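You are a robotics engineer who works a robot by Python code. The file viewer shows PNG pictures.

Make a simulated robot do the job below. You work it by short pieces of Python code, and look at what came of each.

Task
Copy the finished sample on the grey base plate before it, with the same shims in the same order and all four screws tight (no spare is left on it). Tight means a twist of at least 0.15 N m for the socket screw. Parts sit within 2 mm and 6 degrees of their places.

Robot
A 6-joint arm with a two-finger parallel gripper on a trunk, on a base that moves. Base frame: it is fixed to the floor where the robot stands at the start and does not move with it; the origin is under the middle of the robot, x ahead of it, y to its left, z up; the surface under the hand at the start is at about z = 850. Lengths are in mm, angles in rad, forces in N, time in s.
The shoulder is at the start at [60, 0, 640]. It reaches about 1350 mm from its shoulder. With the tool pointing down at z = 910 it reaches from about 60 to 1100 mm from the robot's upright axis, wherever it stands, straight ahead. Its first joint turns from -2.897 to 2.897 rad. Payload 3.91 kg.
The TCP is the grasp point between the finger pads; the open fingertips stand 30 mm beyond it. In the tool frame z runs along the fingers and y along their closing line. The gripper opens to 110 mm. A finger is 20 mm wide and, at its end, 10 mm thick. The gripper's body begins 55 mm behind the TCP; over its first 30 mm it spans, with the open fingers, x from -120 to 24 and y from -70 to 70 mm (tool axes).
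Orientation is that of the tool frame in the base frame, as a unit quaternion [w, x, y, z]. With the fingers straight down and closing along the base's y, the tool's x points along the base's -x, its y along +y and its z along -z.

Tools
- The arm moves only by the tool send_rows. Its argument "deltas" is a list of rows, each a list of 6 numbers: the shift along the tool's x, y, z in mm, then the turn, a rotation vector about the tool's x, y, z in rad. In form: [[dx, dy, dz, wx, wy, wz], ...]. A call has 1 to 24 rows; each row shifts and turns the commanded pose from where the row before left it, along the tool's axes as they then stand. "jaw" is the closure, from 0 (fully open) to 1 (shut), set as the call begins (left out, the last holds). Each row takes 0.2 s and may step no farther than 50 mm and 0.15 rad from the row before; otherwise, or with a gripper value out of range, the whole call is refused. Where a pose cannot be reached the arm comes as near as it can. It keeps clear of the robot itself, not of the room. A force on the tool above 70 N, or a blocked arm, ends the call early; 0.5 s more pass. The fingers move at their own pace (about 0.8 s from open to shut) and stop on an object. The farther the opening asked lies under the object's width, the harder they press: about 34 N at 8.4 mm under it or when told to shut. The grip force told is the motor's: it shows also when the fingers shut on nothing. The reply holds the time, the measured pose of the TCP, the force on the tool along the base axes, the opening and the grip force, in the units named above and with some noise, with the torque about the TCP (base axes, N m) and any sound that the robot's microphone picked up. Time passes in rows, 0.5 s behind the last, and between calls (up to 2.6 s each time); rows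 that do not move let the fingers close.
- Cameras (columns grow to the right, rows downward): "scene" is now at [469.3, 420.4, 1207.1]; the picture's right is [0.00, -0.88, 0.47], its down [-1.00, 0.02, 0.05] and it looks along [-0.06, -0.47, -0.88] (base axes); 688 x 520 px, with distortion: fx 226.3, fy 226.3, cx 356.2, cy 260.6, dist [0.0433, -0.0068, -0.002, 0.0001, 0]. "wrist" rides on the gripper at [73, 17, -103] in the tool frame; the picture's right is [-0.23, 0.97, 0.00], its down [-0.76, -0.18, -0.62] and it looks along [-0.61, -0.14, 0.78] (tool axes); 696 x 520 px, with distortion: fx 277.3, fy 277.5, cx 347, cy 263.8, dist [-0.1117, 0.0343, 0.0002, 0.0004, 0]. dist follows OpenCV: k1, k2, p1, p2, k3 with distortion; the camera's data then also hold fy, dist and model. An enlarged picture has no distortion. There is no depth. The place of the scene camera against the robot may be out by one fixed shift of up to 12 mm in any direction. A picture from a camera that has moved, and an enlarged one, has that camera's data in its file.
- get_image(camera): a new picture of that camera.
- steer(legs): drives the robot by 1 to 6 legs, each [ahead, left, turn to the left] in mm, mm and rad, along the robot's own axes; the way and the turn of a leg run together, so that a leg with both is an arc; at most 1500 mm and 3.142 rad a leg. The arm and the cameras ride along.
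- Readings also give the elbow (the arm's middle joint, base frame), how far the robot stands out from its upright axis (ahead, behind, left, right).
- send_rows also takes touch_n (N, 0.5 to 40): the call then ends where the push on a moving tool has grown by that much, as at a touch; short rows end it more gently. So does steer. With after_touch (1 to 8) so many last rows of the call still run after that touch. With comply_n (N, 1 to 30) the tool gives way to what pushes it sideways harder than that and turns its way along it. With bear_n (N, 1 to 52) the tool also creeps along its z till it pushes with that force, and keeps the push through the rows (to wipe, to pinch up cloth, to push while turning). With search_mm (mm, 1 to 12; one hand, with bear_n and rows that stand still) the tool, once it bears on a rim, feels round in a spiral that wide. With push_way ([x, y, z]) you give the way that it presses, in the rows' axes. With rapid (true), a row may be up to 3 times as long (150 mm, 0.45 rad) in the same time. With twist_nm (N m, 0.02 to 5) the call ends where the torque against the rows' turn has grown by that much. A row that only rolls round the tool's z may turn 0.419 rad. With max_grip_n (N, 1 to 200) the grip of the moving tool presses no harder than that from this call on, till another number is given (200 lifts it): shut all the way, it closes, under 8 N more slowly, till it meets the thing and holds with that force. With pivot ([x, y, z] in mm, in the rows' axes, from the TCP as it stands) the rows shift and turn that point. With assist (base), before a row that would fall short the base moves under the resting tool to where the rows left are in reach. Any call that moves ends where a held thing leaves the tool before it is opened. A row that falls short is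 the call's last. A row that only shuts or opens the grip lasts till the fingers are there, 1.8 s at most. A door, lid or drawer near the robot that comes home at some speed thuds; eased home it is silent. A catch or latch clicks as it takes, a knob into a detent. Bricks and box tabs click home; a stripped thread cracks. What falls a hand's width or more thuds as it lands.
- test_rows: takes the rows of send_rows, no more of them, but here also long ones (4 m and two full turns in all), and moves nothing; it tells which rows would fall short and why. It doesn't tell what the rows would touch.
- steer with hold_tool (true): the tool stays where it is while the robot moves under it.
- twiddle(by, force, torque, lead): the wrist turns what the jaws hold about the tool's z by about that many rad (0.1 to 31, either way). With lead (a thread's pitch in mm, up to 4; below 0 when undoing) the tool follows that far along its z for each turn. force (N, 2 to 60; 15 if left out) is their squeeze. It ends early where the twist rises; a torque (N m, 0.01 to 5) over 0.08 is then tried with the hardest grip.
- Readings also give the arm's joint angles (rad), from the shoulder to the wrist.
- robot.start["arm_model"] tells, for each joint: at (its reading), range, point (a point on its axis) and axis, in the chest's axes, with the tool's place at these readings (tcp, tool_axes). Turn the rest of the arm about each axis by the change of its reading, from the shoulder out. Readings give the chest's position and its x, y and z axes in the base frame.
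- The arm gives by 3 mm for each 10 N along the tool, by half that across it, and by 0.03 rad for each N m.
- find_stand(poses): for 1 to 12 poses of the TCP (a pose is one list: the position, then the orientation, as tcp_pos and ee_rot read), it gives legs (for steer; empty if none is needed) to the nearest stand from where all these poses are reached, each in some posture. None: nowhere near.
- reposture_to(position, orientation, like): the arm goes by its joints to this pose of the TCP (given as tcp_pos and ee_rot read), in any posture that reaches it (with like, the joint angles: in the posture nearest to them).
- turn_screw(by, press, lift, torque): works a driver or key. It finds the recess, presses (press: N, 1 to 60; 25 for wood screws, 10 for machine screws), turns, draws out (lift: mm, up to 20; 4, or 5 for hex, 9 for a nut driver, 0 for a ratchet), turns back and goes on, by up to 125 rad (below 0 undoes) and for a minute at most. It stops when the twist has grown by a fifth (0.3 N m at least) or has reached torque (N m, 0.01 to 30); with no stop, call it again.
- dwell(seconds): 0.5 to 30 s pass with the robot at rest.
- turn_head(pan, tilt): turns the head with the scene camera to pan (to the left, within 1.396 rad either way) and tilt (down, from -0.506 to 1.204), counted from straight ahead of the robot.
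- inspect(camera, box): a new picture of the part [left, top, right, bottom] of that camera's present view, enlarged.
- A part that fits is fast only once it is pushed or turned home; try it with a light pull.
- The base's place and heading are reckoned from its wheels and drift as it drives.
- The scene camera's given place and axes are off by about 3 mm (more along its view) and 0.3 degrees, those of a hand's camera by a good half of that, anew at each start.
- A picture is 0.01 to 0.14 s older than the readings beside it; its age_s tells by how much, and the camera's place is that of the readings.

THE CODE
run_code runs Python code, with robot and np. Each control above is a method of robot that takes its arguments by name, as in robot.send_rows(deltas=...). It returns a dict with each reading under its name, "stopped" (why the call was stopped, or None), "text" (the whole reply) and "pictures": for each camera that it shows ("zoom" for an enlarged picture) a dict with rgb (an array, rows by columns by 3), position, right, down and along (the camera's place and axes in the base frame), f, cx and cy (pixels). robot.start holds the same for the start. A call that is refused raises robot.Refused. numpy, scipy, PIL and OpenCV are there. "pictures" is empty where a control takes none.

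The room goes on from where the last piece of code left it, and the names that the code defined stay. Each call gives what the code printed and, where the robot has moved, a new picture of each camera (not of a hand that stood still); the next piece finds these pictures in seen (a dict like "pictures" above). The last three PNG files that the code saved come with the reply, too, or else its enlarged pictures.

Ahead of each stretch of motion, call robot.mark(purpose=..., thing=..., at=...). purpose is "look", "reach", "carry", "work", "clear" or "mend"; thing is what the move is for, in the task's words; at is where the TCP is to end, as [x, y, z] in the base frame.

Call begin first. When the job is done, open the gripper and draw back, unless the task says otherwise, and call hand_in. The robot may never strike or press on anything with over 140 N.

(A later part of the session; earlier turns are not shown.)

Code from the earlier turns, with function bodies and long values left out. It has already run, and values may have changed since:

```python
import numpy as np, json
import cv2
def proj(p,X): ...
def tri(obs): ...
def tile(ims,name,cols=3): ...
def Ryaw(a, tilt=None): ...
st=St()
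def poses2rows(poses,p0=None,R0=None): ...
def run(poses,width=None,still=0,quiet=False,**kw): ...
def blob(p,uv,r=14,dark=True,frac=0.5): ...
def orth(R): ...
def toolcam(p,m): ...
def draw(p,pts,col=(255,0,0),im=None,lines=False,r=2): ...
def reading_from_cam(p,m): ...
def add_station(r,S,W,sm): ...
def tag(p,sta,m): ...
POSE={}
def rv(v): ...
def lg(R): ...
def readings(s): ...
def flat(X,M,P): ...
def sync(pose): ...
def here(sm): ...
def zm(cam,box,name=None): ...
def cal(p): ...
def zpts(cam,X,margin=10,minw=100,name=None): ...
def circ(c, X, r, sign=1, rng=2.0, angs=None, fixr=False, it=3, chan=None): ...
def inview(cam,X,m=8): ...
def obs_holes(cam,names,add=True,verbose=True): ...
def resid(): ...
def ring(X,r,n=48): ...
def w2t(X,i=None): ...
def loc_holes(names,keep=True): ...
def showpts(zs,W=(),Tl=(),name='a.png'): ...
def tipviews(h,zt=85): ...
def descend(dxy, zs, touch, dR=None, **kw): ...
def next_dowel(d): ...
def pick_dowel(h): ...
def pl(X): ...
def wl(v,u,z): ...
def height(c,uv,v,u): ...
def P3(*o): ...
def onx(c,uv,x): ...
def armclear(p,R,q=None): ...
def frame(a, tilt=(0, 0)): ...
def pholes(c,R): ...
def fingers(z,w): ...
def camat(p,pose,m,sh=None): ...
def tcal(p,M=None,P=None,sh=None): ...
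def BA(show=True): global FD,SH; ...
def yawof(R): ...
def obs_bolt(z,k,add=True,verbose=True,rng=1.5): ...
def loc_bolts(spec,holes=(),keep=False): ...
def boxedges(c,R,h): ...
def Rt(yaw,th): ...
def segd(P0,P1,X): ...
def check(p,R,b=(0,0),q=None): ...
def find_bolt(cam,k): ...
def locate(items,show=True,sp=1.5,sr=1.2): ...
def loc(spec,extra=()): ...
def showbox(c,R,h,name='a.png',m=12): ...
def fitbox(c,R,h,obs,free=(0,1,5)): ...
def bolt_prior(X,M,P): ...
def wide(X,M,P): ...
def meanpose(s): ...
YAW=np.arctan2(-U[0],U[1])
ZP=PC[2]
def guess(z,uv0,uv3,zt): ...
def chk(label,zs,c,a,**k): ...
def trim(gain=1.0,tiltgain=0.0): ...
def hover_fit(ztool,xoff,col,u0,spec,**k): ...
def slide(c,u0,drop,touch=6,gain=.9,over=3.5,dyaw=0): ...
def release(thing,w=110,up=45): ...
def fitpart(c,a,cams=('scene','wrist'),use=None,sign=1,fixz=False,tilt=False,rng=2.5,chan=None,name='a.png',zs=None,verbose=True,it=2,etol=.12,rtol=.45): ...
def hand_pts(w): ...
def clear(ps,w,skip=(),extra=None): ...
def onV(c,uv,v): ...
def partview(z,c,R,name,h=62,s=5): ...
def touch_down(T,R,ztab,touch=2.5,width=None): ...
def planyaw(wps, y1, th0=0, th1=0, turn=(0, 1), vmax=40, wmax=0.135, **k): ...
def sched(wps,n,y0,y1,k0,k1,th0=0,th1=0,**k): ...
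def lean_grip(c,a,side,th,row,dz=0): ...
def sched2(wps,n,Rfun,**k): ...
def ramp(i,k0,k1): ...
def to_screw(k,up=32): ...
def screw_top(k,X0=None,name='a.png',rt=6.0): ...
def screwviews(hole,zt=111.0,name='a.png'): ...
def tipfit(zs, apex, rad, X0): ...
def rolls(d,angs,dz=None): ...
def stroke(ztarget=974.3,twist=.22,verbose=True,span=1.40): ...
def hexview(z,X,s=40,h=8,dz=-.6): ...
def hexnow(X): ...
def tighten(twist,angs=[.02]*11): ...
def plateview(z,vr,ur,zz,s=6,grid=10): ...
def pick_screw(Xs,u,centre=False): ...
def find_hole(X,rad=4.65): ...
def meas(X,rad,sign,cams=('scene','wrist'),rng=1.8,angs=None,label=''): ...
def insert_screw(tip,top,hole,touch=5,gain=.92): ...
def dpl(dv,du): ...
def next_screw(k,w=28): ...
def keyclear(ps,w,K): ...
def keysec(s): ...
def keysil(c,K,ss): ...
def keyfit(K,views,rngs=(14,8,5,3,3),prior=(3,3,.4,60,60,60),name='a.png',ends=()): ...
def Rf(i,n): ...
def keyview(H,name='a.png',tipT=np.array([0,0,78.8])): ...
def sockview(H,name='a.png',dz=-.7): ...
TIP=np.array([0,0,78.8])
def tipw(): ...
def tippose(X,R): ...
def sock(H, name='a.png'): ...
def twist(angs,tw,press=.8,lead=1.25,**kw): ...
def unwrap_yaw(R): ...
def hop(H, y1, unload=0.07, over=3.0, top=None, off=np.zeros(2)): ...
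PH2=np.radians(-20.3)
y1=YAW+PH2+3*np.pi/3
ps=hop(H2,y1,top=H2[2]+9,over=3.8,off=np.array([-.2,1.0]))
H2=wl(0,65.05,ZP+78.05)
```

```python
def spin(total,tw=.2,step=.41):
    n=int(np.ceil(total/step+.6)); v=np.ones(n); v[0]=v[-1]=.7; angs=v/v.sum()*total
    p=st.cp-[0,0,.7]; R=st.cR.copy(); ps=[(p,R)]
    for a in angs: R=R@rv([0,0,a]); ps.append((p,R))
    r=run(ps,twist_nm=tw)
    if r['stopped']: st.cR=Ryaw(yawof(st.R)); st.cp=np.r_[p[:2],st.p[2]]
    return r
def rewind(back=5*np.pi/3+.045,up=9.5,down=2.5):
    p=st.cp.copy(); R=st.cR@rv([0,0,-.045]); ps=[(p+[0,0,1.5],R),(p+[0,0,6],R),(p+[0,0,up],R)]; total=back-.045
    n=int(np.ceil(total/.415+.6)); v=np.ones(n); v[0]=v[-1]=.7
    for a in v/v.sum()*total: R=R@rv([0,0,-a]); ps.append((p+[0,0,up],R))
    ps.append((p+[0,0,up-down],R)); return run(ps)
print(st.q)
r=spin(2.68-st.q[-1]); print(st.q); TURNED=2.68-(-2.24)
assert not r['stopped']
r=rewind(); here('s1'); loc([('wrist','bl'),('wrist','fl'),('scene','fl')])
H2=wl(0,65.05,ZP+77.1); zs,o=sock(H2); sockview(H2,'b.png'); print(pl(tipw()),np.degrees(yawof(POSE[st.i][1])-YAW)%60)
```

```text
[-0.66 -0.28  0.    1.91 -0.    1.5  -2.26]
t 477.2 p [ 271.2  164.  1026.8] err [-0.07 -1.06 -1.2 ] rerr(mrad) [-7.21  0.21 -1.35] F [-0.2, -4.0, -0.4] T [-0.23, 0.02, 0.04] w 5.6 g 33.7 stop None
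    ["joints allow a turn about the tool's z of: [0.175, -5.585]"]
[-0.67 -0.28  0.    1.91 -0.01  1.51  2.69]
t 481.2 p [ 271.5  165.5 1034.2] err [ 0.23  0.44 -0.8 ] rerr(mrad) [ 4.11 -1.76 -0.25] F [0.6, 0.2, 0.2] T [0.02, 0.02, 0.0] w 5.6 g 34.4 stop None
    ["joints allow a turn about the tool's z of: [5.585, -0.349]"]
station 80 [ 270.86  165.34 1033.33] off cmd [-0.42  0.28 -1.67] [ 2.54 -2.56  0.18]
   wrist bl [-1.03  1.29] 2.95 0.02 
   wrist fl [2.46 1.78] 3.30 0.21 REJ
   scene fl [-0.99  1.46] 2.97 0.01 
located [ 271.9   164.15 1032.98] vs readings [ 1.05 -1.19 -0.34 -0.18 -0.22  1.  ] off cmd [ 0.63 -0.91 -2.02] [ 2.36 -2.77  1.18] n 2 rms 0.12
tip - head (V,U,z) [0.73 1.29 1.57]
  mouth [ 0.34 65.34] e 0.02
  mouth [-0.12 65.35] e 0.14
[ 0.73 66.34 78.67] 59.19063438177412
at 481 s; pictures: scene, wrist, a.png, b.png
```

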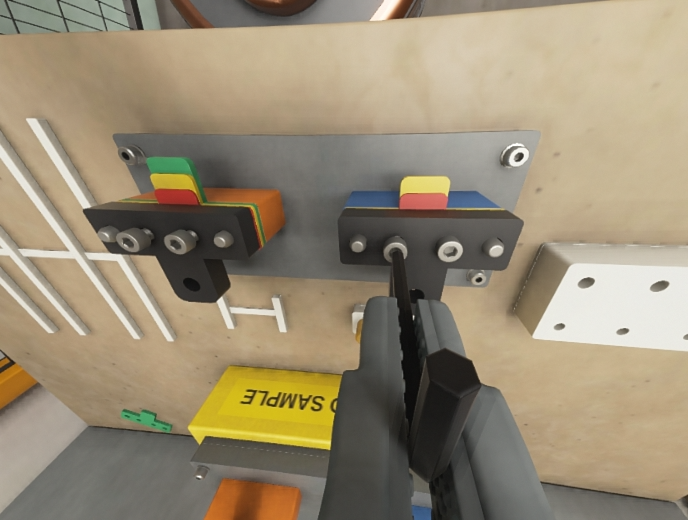

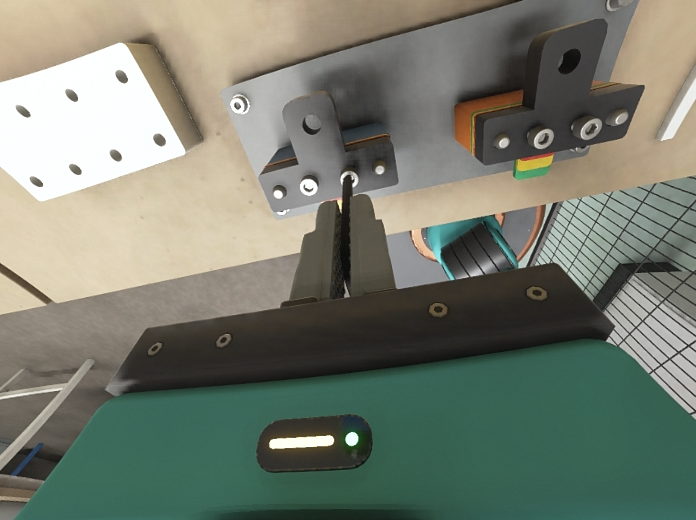

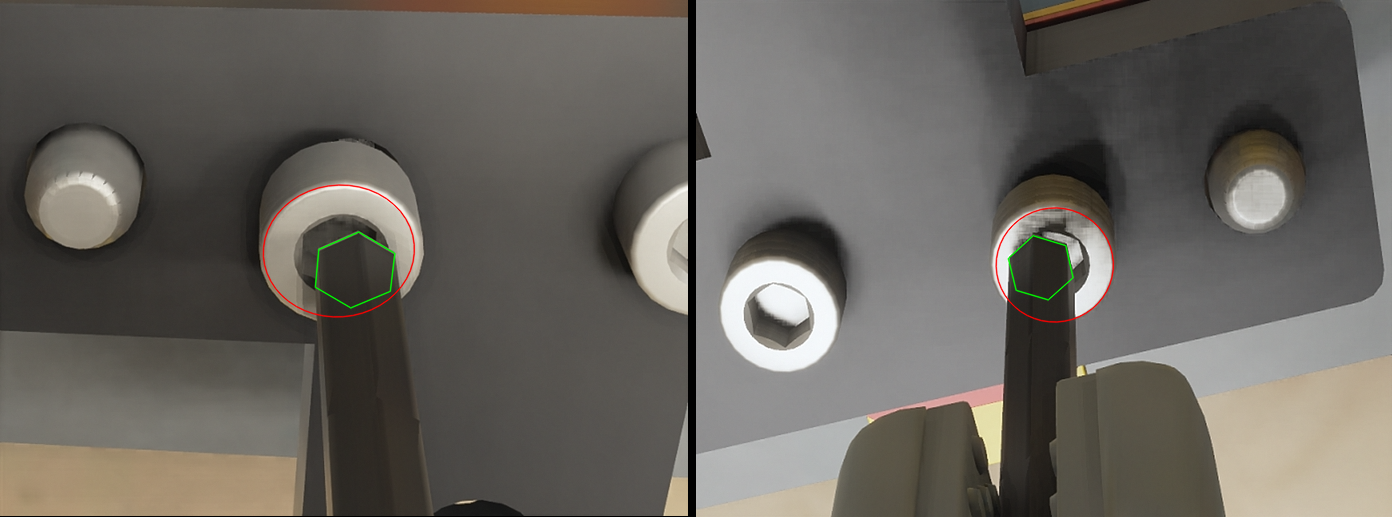

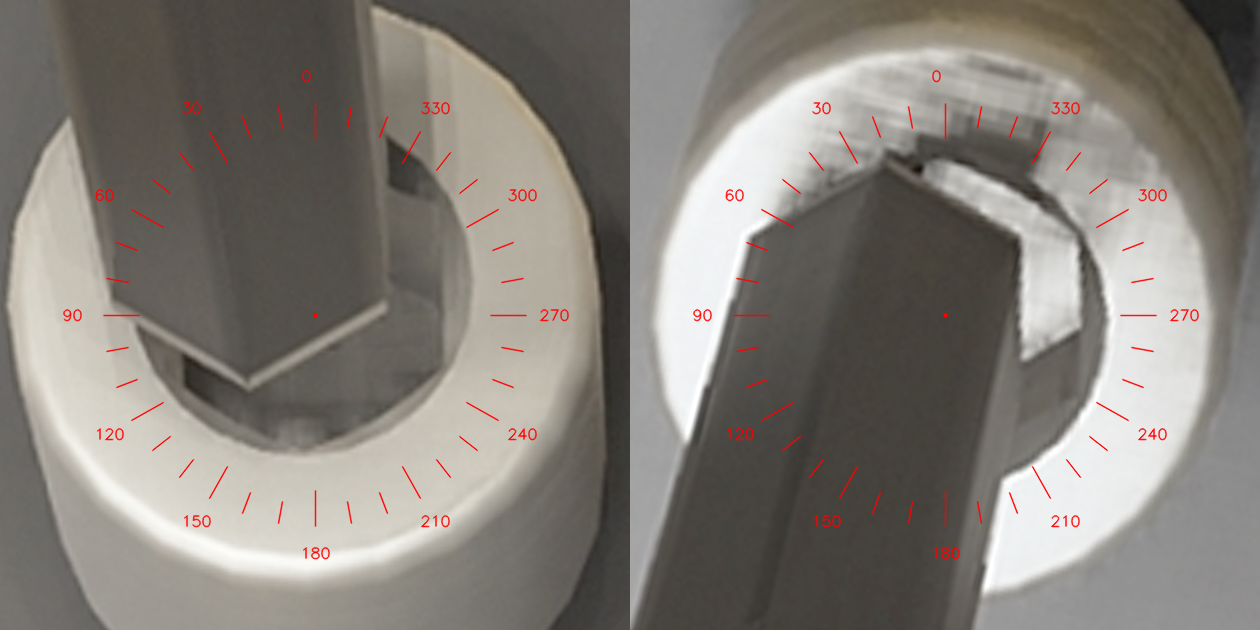

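```python
def seat(M,gain=.8):
    t=tipw(); d=(M-t)[:2]*gain; gap=t[2]-M[2]; z0=st.p[2]
    zs=[.3*gap,.7*gap,gap+.3,gap+1.5,gap+3,gap+4.5,gap+6,gap+7.5,gap+9]
    r=descend(d,zs,6); depth=z0-st.p[2]-gap; print('shift',d,'gap %.1f depth %.1f'%(gap,depth)); return depth
def look(H,bolts):
    here('s1'); loc(bolts); zs,o=sock(H); M=(o[0]+o[1])/2
    # the two cameras look from opposite sides: their disagreement gives the head's height
    X,e=tri([(cal(z),proj(cal(z),Y)[0]) for z,Y in zip(zs,o)]); print('mouth stereo',pl(X),e,'tip',pl(tipw())); return X
M=wl(.12,65.35,ZP+76.7)
dep=seat(M); assert dep>3
r=spin(5*np.pi/3+.045); assert not r['stopped']
r=rewind(up=9.5,down=2)
BL=[('wrist','bl'),('wrist','fl'),('scene','fl'),('scene','fr')]
M=look(wl(0,65.05,ZP+75.8),BL)
```

```text
t 483.6 p [ 271.4  164.4 1026.4] err [0.51 0.19 2.37] rerr(mrad) [ 2.23 -3.88 -2.25] F [1.0, -1.6, 0.4] T [-0.07, -0.06, -0.01] w 5.6 g 34.3 stop stopped in row 9: the force on the tool changed by as much as was asked; the commanded pose now lies on the row's line, as far along as the tool got
    ["joints allow a turn about the tool's z of: [5.585, -0.349]", "stopped in row 9: the force on the tool changed by as much as was asked; the commanded pose now lies on the row's line, as far along as the tool got"]
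shift [-0.38 -0.85] gap 2.0 depth 5.8
t 487.2 p [ 271.3  163.3 1025.7] err [ 0.41 -0.91  0.  ] rerr(mrad) [1.7  1.06 5.85] F [0.2, 0.3, 0.7] T [0.09, 0.05, 0.0] w 5.6 g 34.1 stop None
    ["joints allow a turn about the tool's z of: [0.175, -5.585]"]
t 491.2 p [ 270.3  164.2 1034.3] err [-0.59 -0.01  1.1 ] rerr(mrad) [ 6.22 -3.65 -2.25] F [0.6, -0.8, -0.5] T [0.01, -0.04, -0.03] w 5.6 g 34.1 stop None
    ["joints allow a turn about the tool's z of: [5.585, -0.349]"]
station 81 [ 270.09  164.18 1033.77] off cmd [-0.81 -0.04  0.57] [ 3.74 -2.65 -2.81]
   wrist bl [-1.23  1.59] 2.95 0.02 
   wrist fl [2.43 2.88] 2.81 0.18 REJ
   scene fl [-1.08  1.5 ] 2.97 0.02 
   scene fr [-0.6   1.84] 2.85 0.09 
located [ 271.01  162.82 1033.82] vs readings [ 0.92 -1.36  0.05 -1.14 -0.38 -2.05] off cmd [ 0.11 -1.39  0.62] [ 2.59 -3.04 -4.86] n 3 rms 0.7
tip - head (V,U,z) [-0.31  0.1   3.71]
  mouth [ 0.46 65.15] e 0.01
  mouth [-0.56 65.14] e 0.09
mouth stereo [-0.14 65.04 76.92] [0.01, 0.01] tip [-0.31 65.15 79.51]
at 491 s; pictures: scene, wrist, a.png
```

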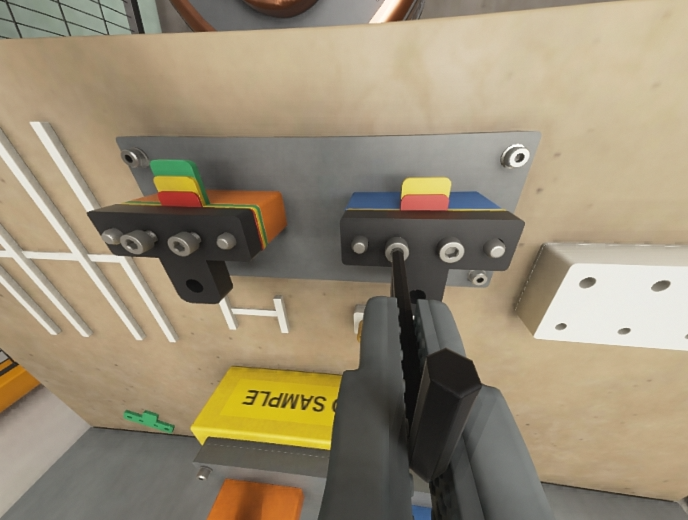

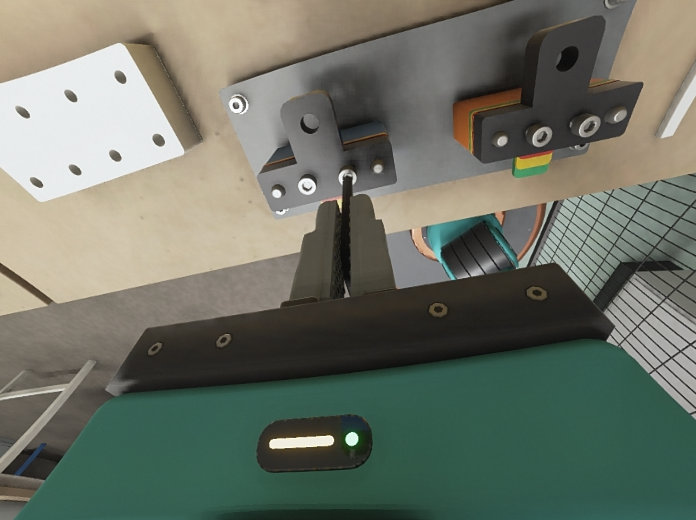

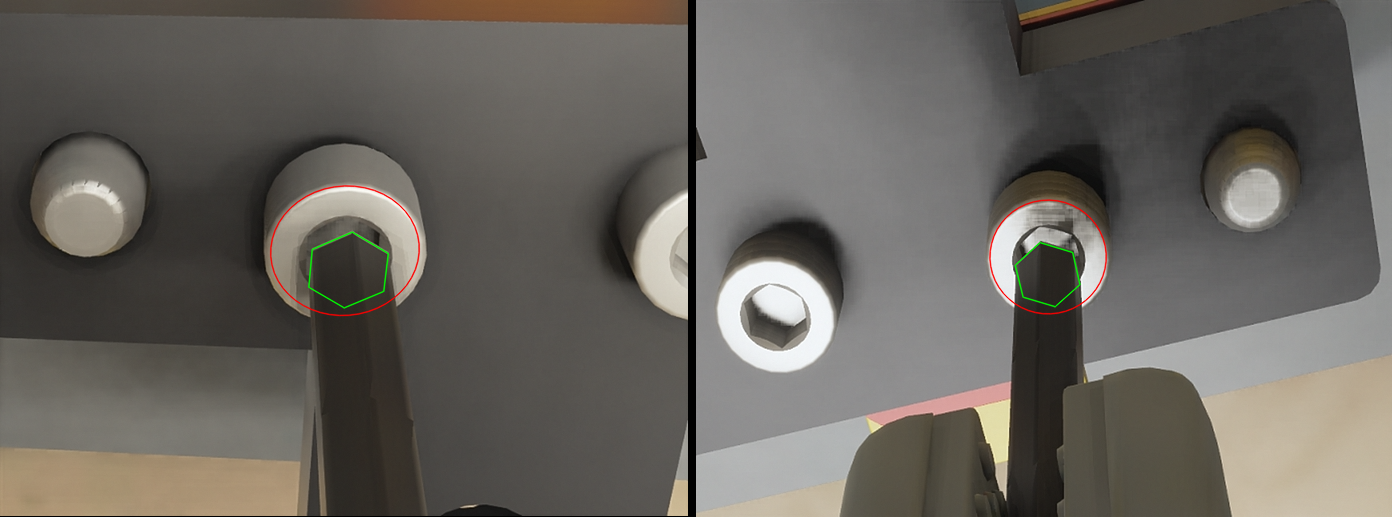

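```python
def mouth(H,show=None):
    o=[]; X=np.array(H,float); zs=[zpts(c,[X],20) for c in('scene','wrist')]
    for it in range(2):
        o=[]
        for z in zs:
            c=cal(z); cp_=np.array(c['position']); a0=np.arctan2(*(cp_-X)[1::-1])
            Y,r_,e=circ(c,X,3.78,0,.9 if it==0 else .5,angs=a0+np.linspace(-1.9,1.9,40),fixr=True); o.append((c,proj(c,Y)[0]))
        X,e=tri(o)
    if show: tile([draw(cal(z),ring(X,3.78),lines=True) for z in zs],show,2)
    return X,e
for H in (wl(0,95,ZP+73.9),wl(0,65,ZP+76.8),wl(0,-65,ZP+79),wl(0,-95,ZP+79)):
    X,e=mouth(H,'a.png' if abs(pl(H)[1]-95)<1 else 'b.png' if abs(pl(H)[1]-65)<1 else None); print(pl(X),e)
```

```text
[-0.01 94.97 74.08] [0.01, 0.01]
[-0.1  65.02 76.91] [0.0, 0.0]
[  0.03 -64.85  78.74] [0.05, 0.05]
[  0.04 -94.84  78.71] [0.03, 0.03]
at 491 s; pictures: a.png, b.png
```

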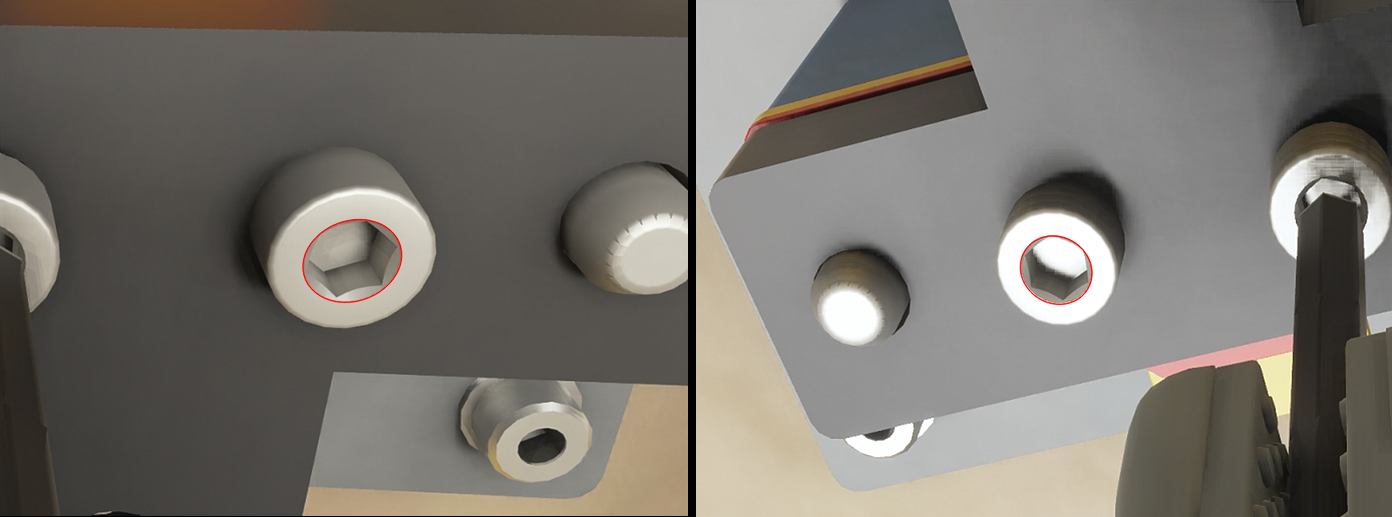

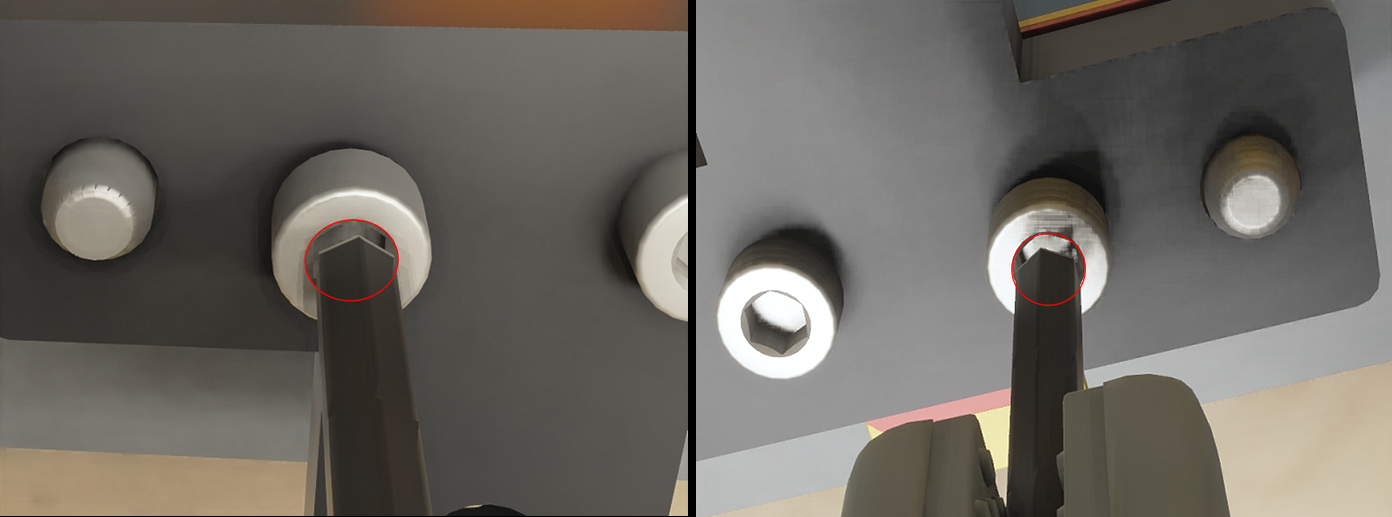

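```python
def look(H,bolts,show='a.png'):
    here('s1'); loc(bolts); X,e=mouth(H,show); t=tipw(); print('mouth',pl(X),e,'tip-mouth',pl(t)-pl(X))
    assert np.linalg.norm(X-H)<1.5 and max(e)<.4; return X
BL=[('wrist','bl'),('scene','fl')]
M,_=mouth(wl(0,65,ZP+76.9))
for k in range(2):
    dep=seat(M); assert dep>3
    r=spin(5*np.pi/3+.045); assert not r['stopped']
    r=rewind(up=9,down=2)
    M=look(np.r_[wl(0,65,0)[:2],M[2]-1.04],BL)
X1,_=mouth(wl(0,95,ZP+74)); print('left to go',M[2]-X1[2],(M[2]-X1[2])/1.25*2*np.pi)
```

```text
t 493.7 p [ 271.   163.2 1026.3] err [-0.08 -0.93  4.69] rerr(mrad) [0.   0.   5.74] F [-0.5, -0.1, 0.7] T [-0.03, 0.01, 0.01] w 5.6 g 34.4 stop stopped in row 9: the force on the tool changed by as much as was asked; the commanded pose now lies on the row's line, as far along as the tool got
    ["joints allow a turn about the tool's z of: [5.585, -0.349]", "stopped in row 9: the force on the tool changed by as much as was asked; the commanded pose now lies on the row's line, as far along as the tool got"]
shift [ 0.18 -0.08] gap 2.6 depth 5.4
t 497.2 p [ 269.4  164.1 1023.7] err [-1.68 -0.03 -1.9 ] rerr(mrad) [ 6.57 -2.96  5.85] F [0.8, 0.7, 0.1] T [0.1, -0.05, -0.03] w 5.6 g 34.3 stop None
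    ["joints allow a turn about the tool's z of: [0.175, -5.585]"]
t 501.4 p [ 271.7  163.1 1032.6] err [ 0.62 -1.03  0.  ] rerr(mrad) [-0.23  3.99  1.74] F [-0.6, -0.3, 0.6] T [-0.01, -0.01, -0.01] w 5.6 g 33.9 stop None
    ["joints allow a turn about the tool's z of: [5.585, -0.349]"]
station 82 [ 271.33  164.3  1033.04] off cmd [0.25 0.17 0.44] [-0.53  3.25  0.24]
   wrist bl [-0.69  1.51] 2.96 0.01 
   scene fl [-0.62  1.55] 2.97 0.02 
located [ 271.96  162.97 1032.68] vs readings [ 0.63 -1.33 -0.36 -0.2  -0.06 -0.07] off cmd [ 0.88 -1.16  0.08] [-0.73  3.18  0.16] n 2 rms 0.13
mouth [ 0.02 65.1  75.81] [0.04, 0.04] tip-mouth [ 0.11 -0.12  2.56]
t 503.9 p [ 271.3  164.  1025.1] err [ 0.32 -0.21  4.06] rerr(mrad) [-1.65 -6.11 -0.25] F [0.7, 0.2, -0.6] T [-0.06, -0.02, 0.01] w 5.6 g 34.1 stop stopped in row 9: the force on the tool changed by as much as was asked; the commanded pose now lies on the row's line, as far along as the tool got
    ["joints allow a turn about the tool's z of: [5.585, -0.349]", "stopped in row 9: the force on the tool changed by as much as was asked; the commanded pose now lies on the row's line, as far along as the tool got"]
shift [-0.1   0.08] gap 2.6 depth 4.9
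t 507.3 p [ 270.1  163.7 1025.6] err [-0.88 -0.51  1.2 ] rerr(mrad) [ 3.18 -5.09  1.4 ] F [0.6, 0.4, 0.1] T [0.02, -0.03, -0.01] w 5.6 g 33.9 stop None
    ["joints allow a turn about the tool's z of: [0.175, -5.585]"]
t 511.5 p [ 272.   165.  1031.1] err [ 1.02  0.79 -0.3 ] rerr(mrad) [-3.99 -0.23 -0.25] F [0.3, -0.4, -0.9] T [-0.04, 0.01, -0.02] w 5.6 g 33.8 stop None
    ["joints allow a turn about the tool's z of: [5.585, -0.349]"]
station 83 [ 271.23  165.45 1031.08] off cmd [ 0.25  1.24 -0.32] [-4.16 -0.37 -0.77]
   wrist bl [-0.35  1.58] 2.94 0.02 
   scene fl [-0.39  1.34] 2.96 0.02 
located [ 271.5   163.87 1031.39] vs readings [ 0.26 -1.58  0.31 -0.07  0.13 -1.7 ] off cmd [ 0.52 -0.34 -0.01] [-4.23 -0.24 -2.47] n 2 rms 0.22
mouth [-0.16 65.08 75.  ] [0.07, 0.07] tip-mouth [0.19 0.54 2.08]
left to go 0.9352763317101562 4.70121160444326
at 511 s; pictures: scene, wrist, a.png
```

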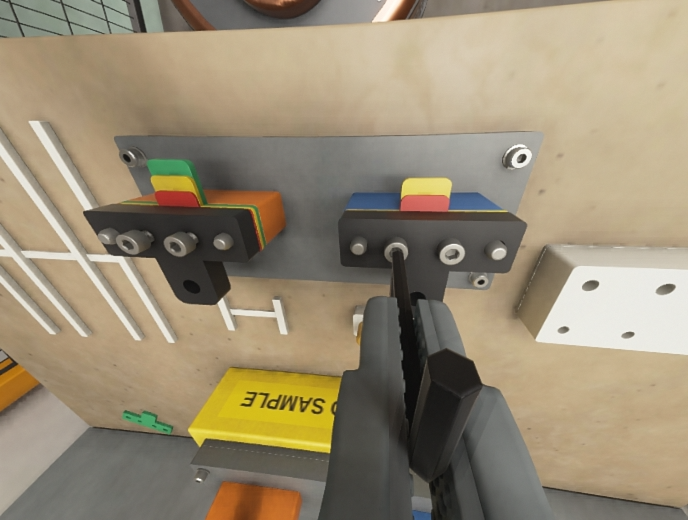

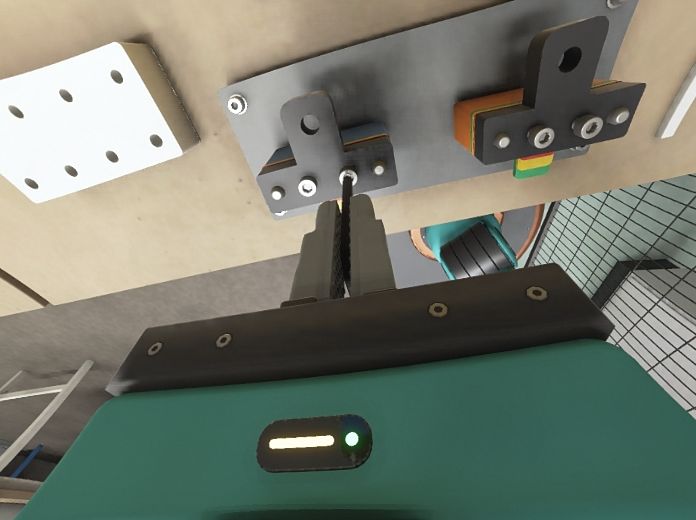

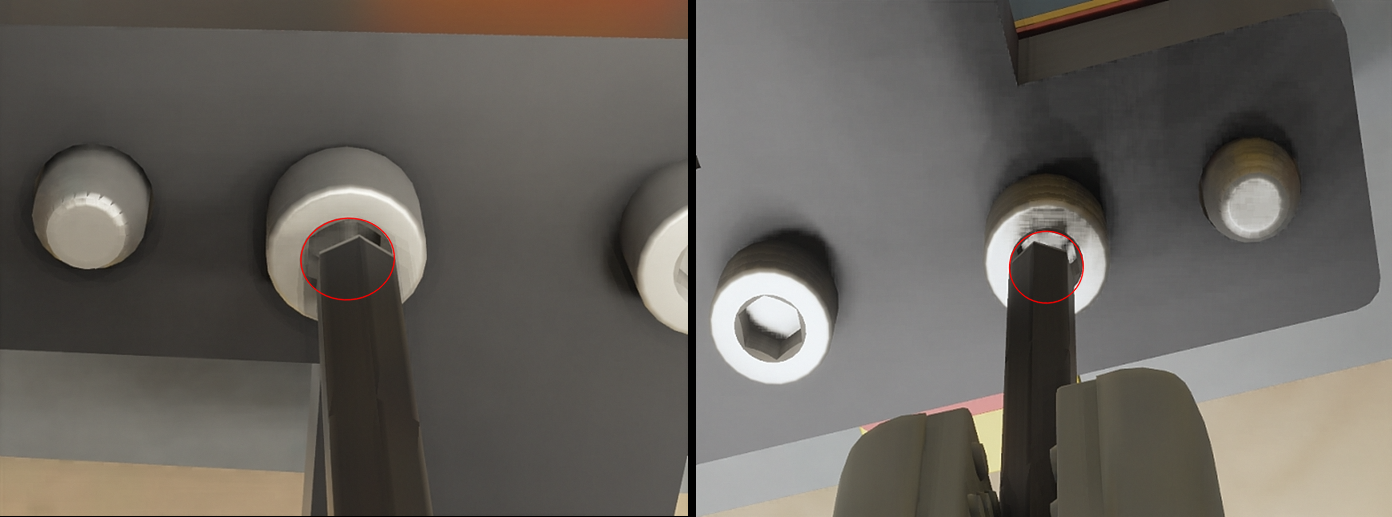

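```python
def finish(fast,slow=.07,tw=.12,qmax=2.85):
    n=int(np.ceil(fast/.41+.5)); v=np.ones(n); v[0]=.7; v[-1]=.6; angs=list(v/v.sum()*fast) if fast>.1 else []
    p=st.cp-[0,0,.8]; R=st.cR.copy(); ps=[(p,R)]; room=qmax-st.q[-1]-sum(angs); q0=st.q[-1]
    angs+=[slow]*int(room/slow)
    for a in angs: R=R@rv([0,0,a]); ps.append((p,R))
    r=run(ps,twist_nm=tw); print('rolled',st.q[-1]-q0)
    if r['stopped']: st.cR=Ryaw(yawof(st.R)); st.cp=np.r_[p[:2],st.p[2]]
    return r
dep=seat(M); assert dep>3
r=finish(3.0)
```

```text
t 513.9 p [ 270.7  163.  1025.1] err [-0.19 -0.76  4.78] rerr(mrad) [ 4.11 -1.76  3.74] F [0.0, -0.9, -0.1] T [0.01, 0.01, 0.01] w 5.6 g 33.9 stop stopped in row 9: the force on the tool changed by as much as was asked; the commanded pose now lies on the row's line, as far along as the tool got
    ["joints allow a turn about the tool's z of: [5.585, -0.349]", "stopped in row 9: the force on the tool changed by as much as was asked; the commanded pose now lies on the row's line, as far along as the tool got"]
shift [-0.09 -0.45] gap 2.1 depth 3.9
t 517.1 p [ 271.3  163.4 1023.4] err [ 0.41 -0.36 -0.9 ] rerr(mrad) [ -1.9    0.79 806.05] F [-0.3, -0.7, 0.5] T [-0.06, 0.01, 0.07] w 5.6 g 33.8 stop stopped in row 14: the torque grew by the amount asked; the commanded pose is now the measured one
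    ["joints allow a turn about the tool's z of: [2.269, -3.491]", 'stopped in row 14: the torque grew by the amount asked; the commanded pose is now the measured one']
rolled 3.2520000000000002
at 517 s; pictures: scene, wrist
```

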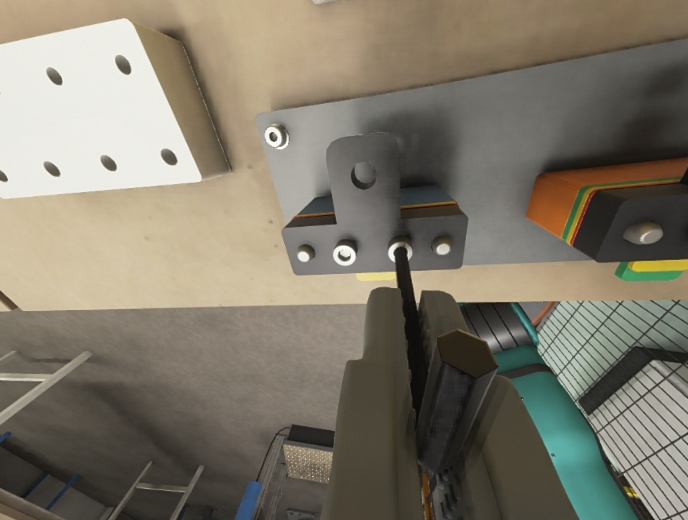

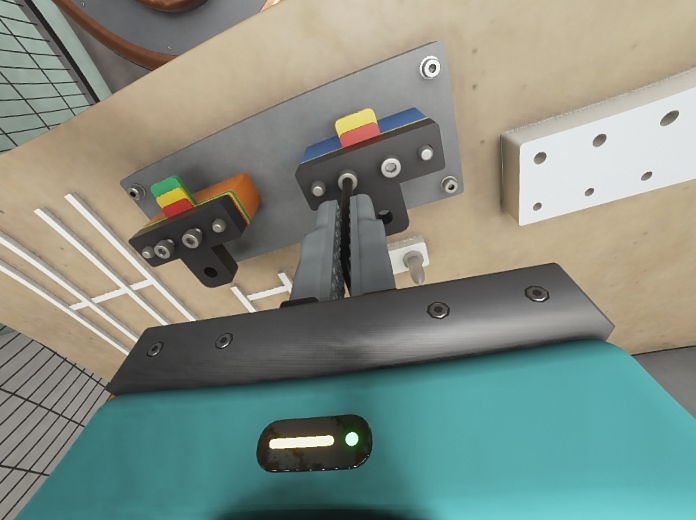

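```python
def snug(goal=.28,first=.05):
    d=first
    for k in range(5):
        r=run(rolls(1,[d/2,d/2]),still=1); T=r['wrist_torque'][2]
        if T>=goal: break
        d=float(np.clip((goal+.05-T)/4.5,.02,.06))
    return T
print(snug())
```

```text
t 517.8 p [ 271.4  163.4 1023.5] err [ 0.51 -0.36  0.1 ] rerr(mrad) [-4.    0.07 10.  ] F [0.3, -0.2, -0.3] T [-0.1, -0.08, 0.2] w 5.6 g 33.9 stop None
    ["joints allow a turn about the tool's z of: [2.269, -3.665]"]
t 518.6 p [ 271.3  163.5 1023.5] err [ 0.41 -0.26  0.1 ] rerr(mrad) [-3.93  2.13  2.91] F [0.3, -1.1, -0.2] T [-0.1, 0.01, 0.21] w 5.6 g 34.1 stop None
    ["joints allow a turn about the tool's z of: [2.269, -3.665]"]
t 519.3 p [ 271.1  163.  1023.5] err [ 0.21 -0.76  0.1 ] rerr(mrad) [ 4.   -0.18  9.52] F [-0.1, 0.9, 0.3] T [-0.09, -0.06, 0.18] w 5.7 g 33.6 stop None
    ["joints allow a turn about the tool's z of: [2.269, -3.665]"]
t 520.2 p [ 271.   162.9 1023.5] err [ 0.11 -0.86  0.1 ] rerr(mrad) [ 3.99 -0.25 -1.2 ] F [0.1, 1.8, 0.0] T [-0.09, -0.09, 0.22] w 5.7 g 34.2 stop None
    ["joints allow a turn about the tool's z of: [2.094, -3.665]"]
t 521.2 p [ 271.3  163.1 1023.5] err [ 0.41 -0.66  0.1 ] rerr(mrad) [-1.85  2.14 -0.83] F [0.5, 1.5, 0.7] T [-0.08, -0.1, 0.25] w 5.7 g 34.2 stop None
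    ["joints allow a turn about the tool's z of: [2.094, -3.665]"]
0.25
at 521 s; pictures: scene, wrist
```

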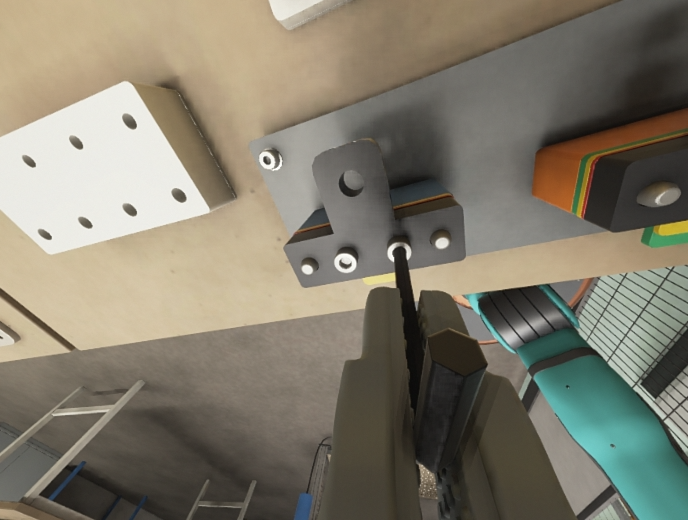

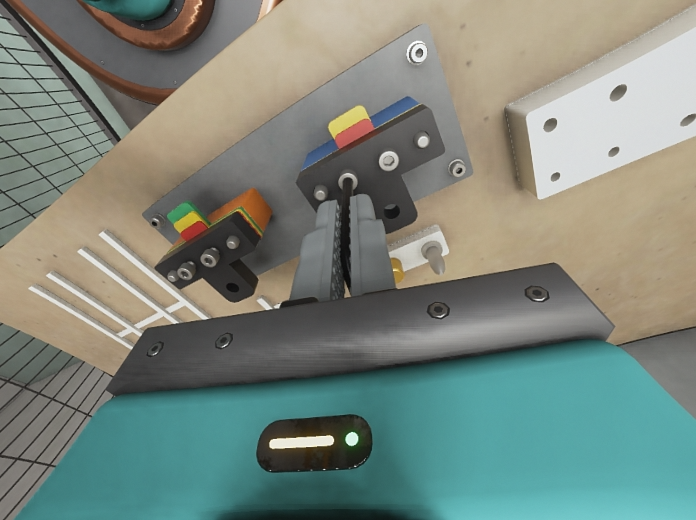

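```python
q0=st.q[-1]; p0=st.cp.copy()
r=run(rolls(1,[.03]*16),twist_nm=.08); print('rolled',st.q[-1]-q0)
if r['stopped']: st.cR=Ryaw(yawof(st.R)); st.cp=p0
```

```text
t 522.6 p [ 271.2  163.5 1023.5] err [ 0.31 -0.26  0.1 ] rerr(mrad) [ -5.74   1.87 386.82] F [0.6, -2.1, -0.6] T [-0.16, 0.02, 0.17] w 5.6 g 34.0 stop stopped in row 4: the torque grew by the amount asked; the commanded pose is now the measured one
    ["joints allow a turn about the tool's z of: [2.094, -3.84]", 'stopped in row 4: the torque grew by the amount asked; the commanded pose is now the measured one']
rolled 0.10099999999999998
at 523 s; pictures: scene, wrist
```

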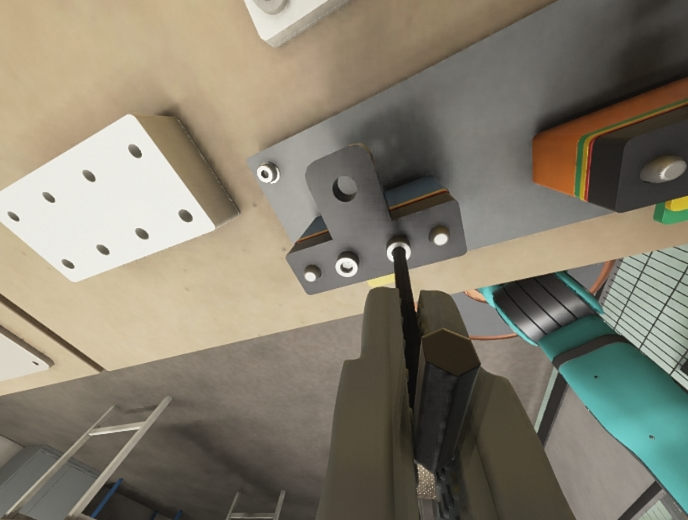

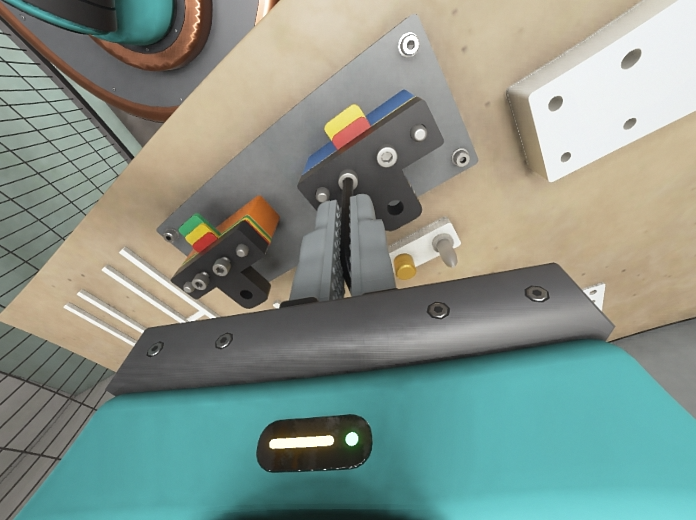

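```python
here('s1'); loc([('wrist','bl'),('wrist','fl'),('wrist','fr'),('scene','bl')])
def sockims(H,cams,dz=-.6):
    ims=[]
    for c in cams:
        z=zpts(c,[H],15); cc=cal(z); Y,_,_=circ(cc,H,3.78,0,.9,fixr=True); s=45; n=int(7*s); g=(np.arange(-n,n)+.5)/s
        Vv,Uu=np.meshgrid(-g,-g,indexing='ij'); X=Y+[0,0,dz]+Vv[...,None]*np.r_[dpl(1,0),0]+Uu[...,None]*np.r_[dpl(0,1),0]
        uv=proj(cc,X.reshape(-1,3)).astype(np.float32); im=cv2.remap(z['rgb'],uv[:,0].reshape(2*n,2*n),uv[:,1].reshape(2*n,2*n),cv2.INTER_CUBIC)
        lo,hi=np.percentile(im[n-150:n+150,n-150:n+150],[1,99]); im=np.clip((im-lo)/(hi-lo)*255,0,255).astype(np.uint8)
        for a in range(0,360,10):
            d=np.array([-np.sin(np.radians(a)),-np.cos(np.radians(a))]); r0=4.2 if a%30 else 3.9
            cv2.line(im,tuple((n+d*r0*s).astype(int)),tuple((n+d*4.7*s).astype(int)),(255,0,0),1,cv2.LINE_AA)
            if a%30==0: cv2.putText(im,str(a),tuple((n+d*5.3*s+[-14,5]).astype(int)),0,.5,(255,0,0),1,cv2.LINE_AA)
        cv2.circle(im,(n,n),2,(255,0,0),-1); ims.append(im)
    return ims
H3=wl(0,-65,ZP+78.75); H4=wl(0,-95,ZP+78.75)
tile(sockims(H3,['wrist'])+sockims(H4,['wrist']),'a.png',2)
print(pl(mouth(wl(0,95,ZP+74))[0]),pl(mouth(wl(0,65,ZP+74))[0]))
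hp=meas(wl(38.5,81,ZP+66),6.25,1,cams=('scene',),label='pin hole')
```

```text
station 84 [ 271.03  162.79 1023.35] off cmd [ 0.14 -0.97 -0.05] [-5.76  0.45 -1.13]
   wrist bl [-0.67 -0.25] 2.95 0.02 
   wrist fl [-0.49 -0.32] 2.96 0.00 
   wrist fr [-0.25  0.12] 2.91 0.06 
   scene bl [-0.53 -0.3 ] 2.96 0.01 
located [ 271.43  163.04 1023.65] vs readings [ 0.4   0.25  0.3  -0.18 -0.1  -1.13] off cmd [ 0.54 -0.72  0.25] [-5.94  0.35 -2.27] n 4 rms 0.25
[-0.05 95.01 73.85] [-0.06 65.01 73.8 ]
  pin hole scene [38.36 81.11] r 6.24 e 0.01
at 523 s; pictures: a.png
```

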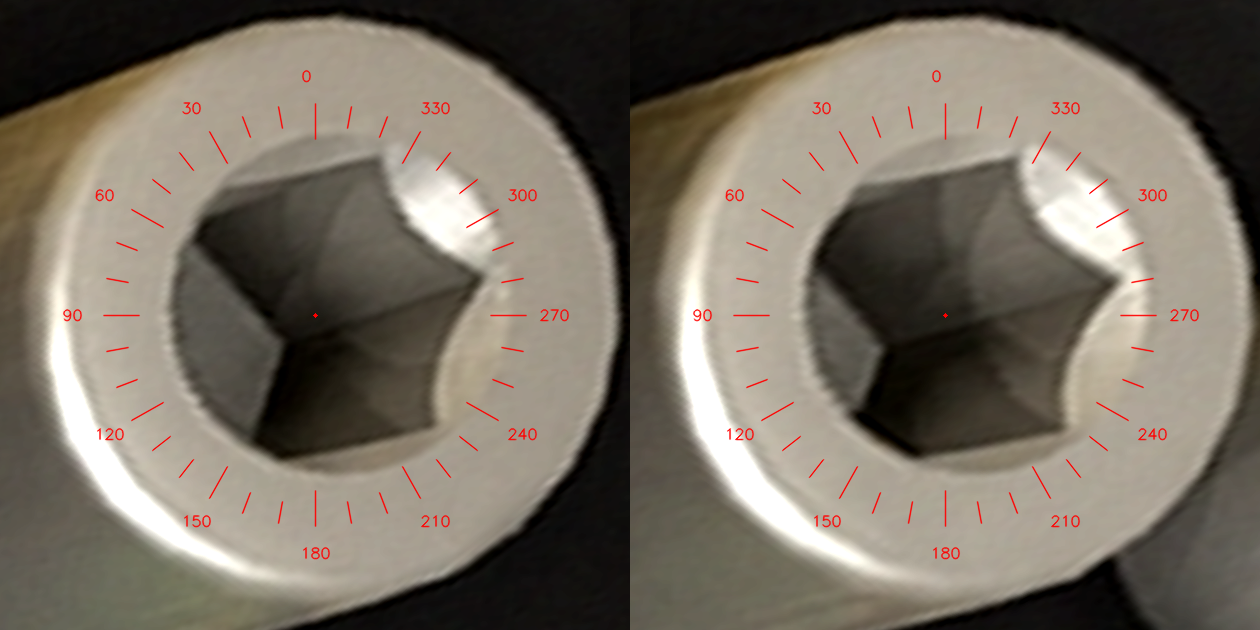

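```python
y1=YAW+np.radians(-18.4)+np.pi
ps=hop(H3,y1,unload=.07,top=H3[2]+9,over=3.8,off=np.array([-.1,1.9]))
robot.mark(purpose='carry',thing='hex key',at=(H3+[0,0,75]).tolist())
r=run(ps,rapid=True)
BR=[('wrist','br'),('wrist','fr'),('scene','fr'),('scene','fl')]
M=look(H3,BR); print(st.q); zs=keyview(M,'b.png')
```

```text
t 526.0 p [ 288.8   36.4 1037.8] err [0.26 0.46 0.94] rerr(mrad) [-6.16 -1.42 -2.9 ] F [0.1, 0.6, -0.5] T [0.03, 0.02, 0.02] w 5.5 g 33.7 stop None
    ["joints allow a turn about the tool's z of: [5.585, -0.349]"]
station 85 [ 289.23   36.53 1037.56] off cmd [0.68 0.59 0.7 ] [-7.96 -1.05 -2.98]
   wrist br [-0.44  1.61] 2.97 0.02 
   wrist fr [-0.47  1.47] 2.97 0.02 
   scene fr [-0.27  1.51] 2.97 0.02 
located [ 289.7    34.96 1037.36] vs readings [ 0.47 -1.57 -0.21 -0.12 -0.01 -1.06] off cmd [ 1.15 -0.98  0.49] [-8.08 -1.05 -4.05] n 3 rms 0.69
mouth [ -0.13 -64.86  79.  ] [0.01, 0.01] tip-mouth [ 1.3  -0.01  4.05]
[-0.37 -0.36  0.    1.96 -0.01  1.55 -2.58]
tip - head (V,U,z) [ 1.3  -0.01  4.05]
at 526 s; pictures: scene, wrist, a.png, b.png
```

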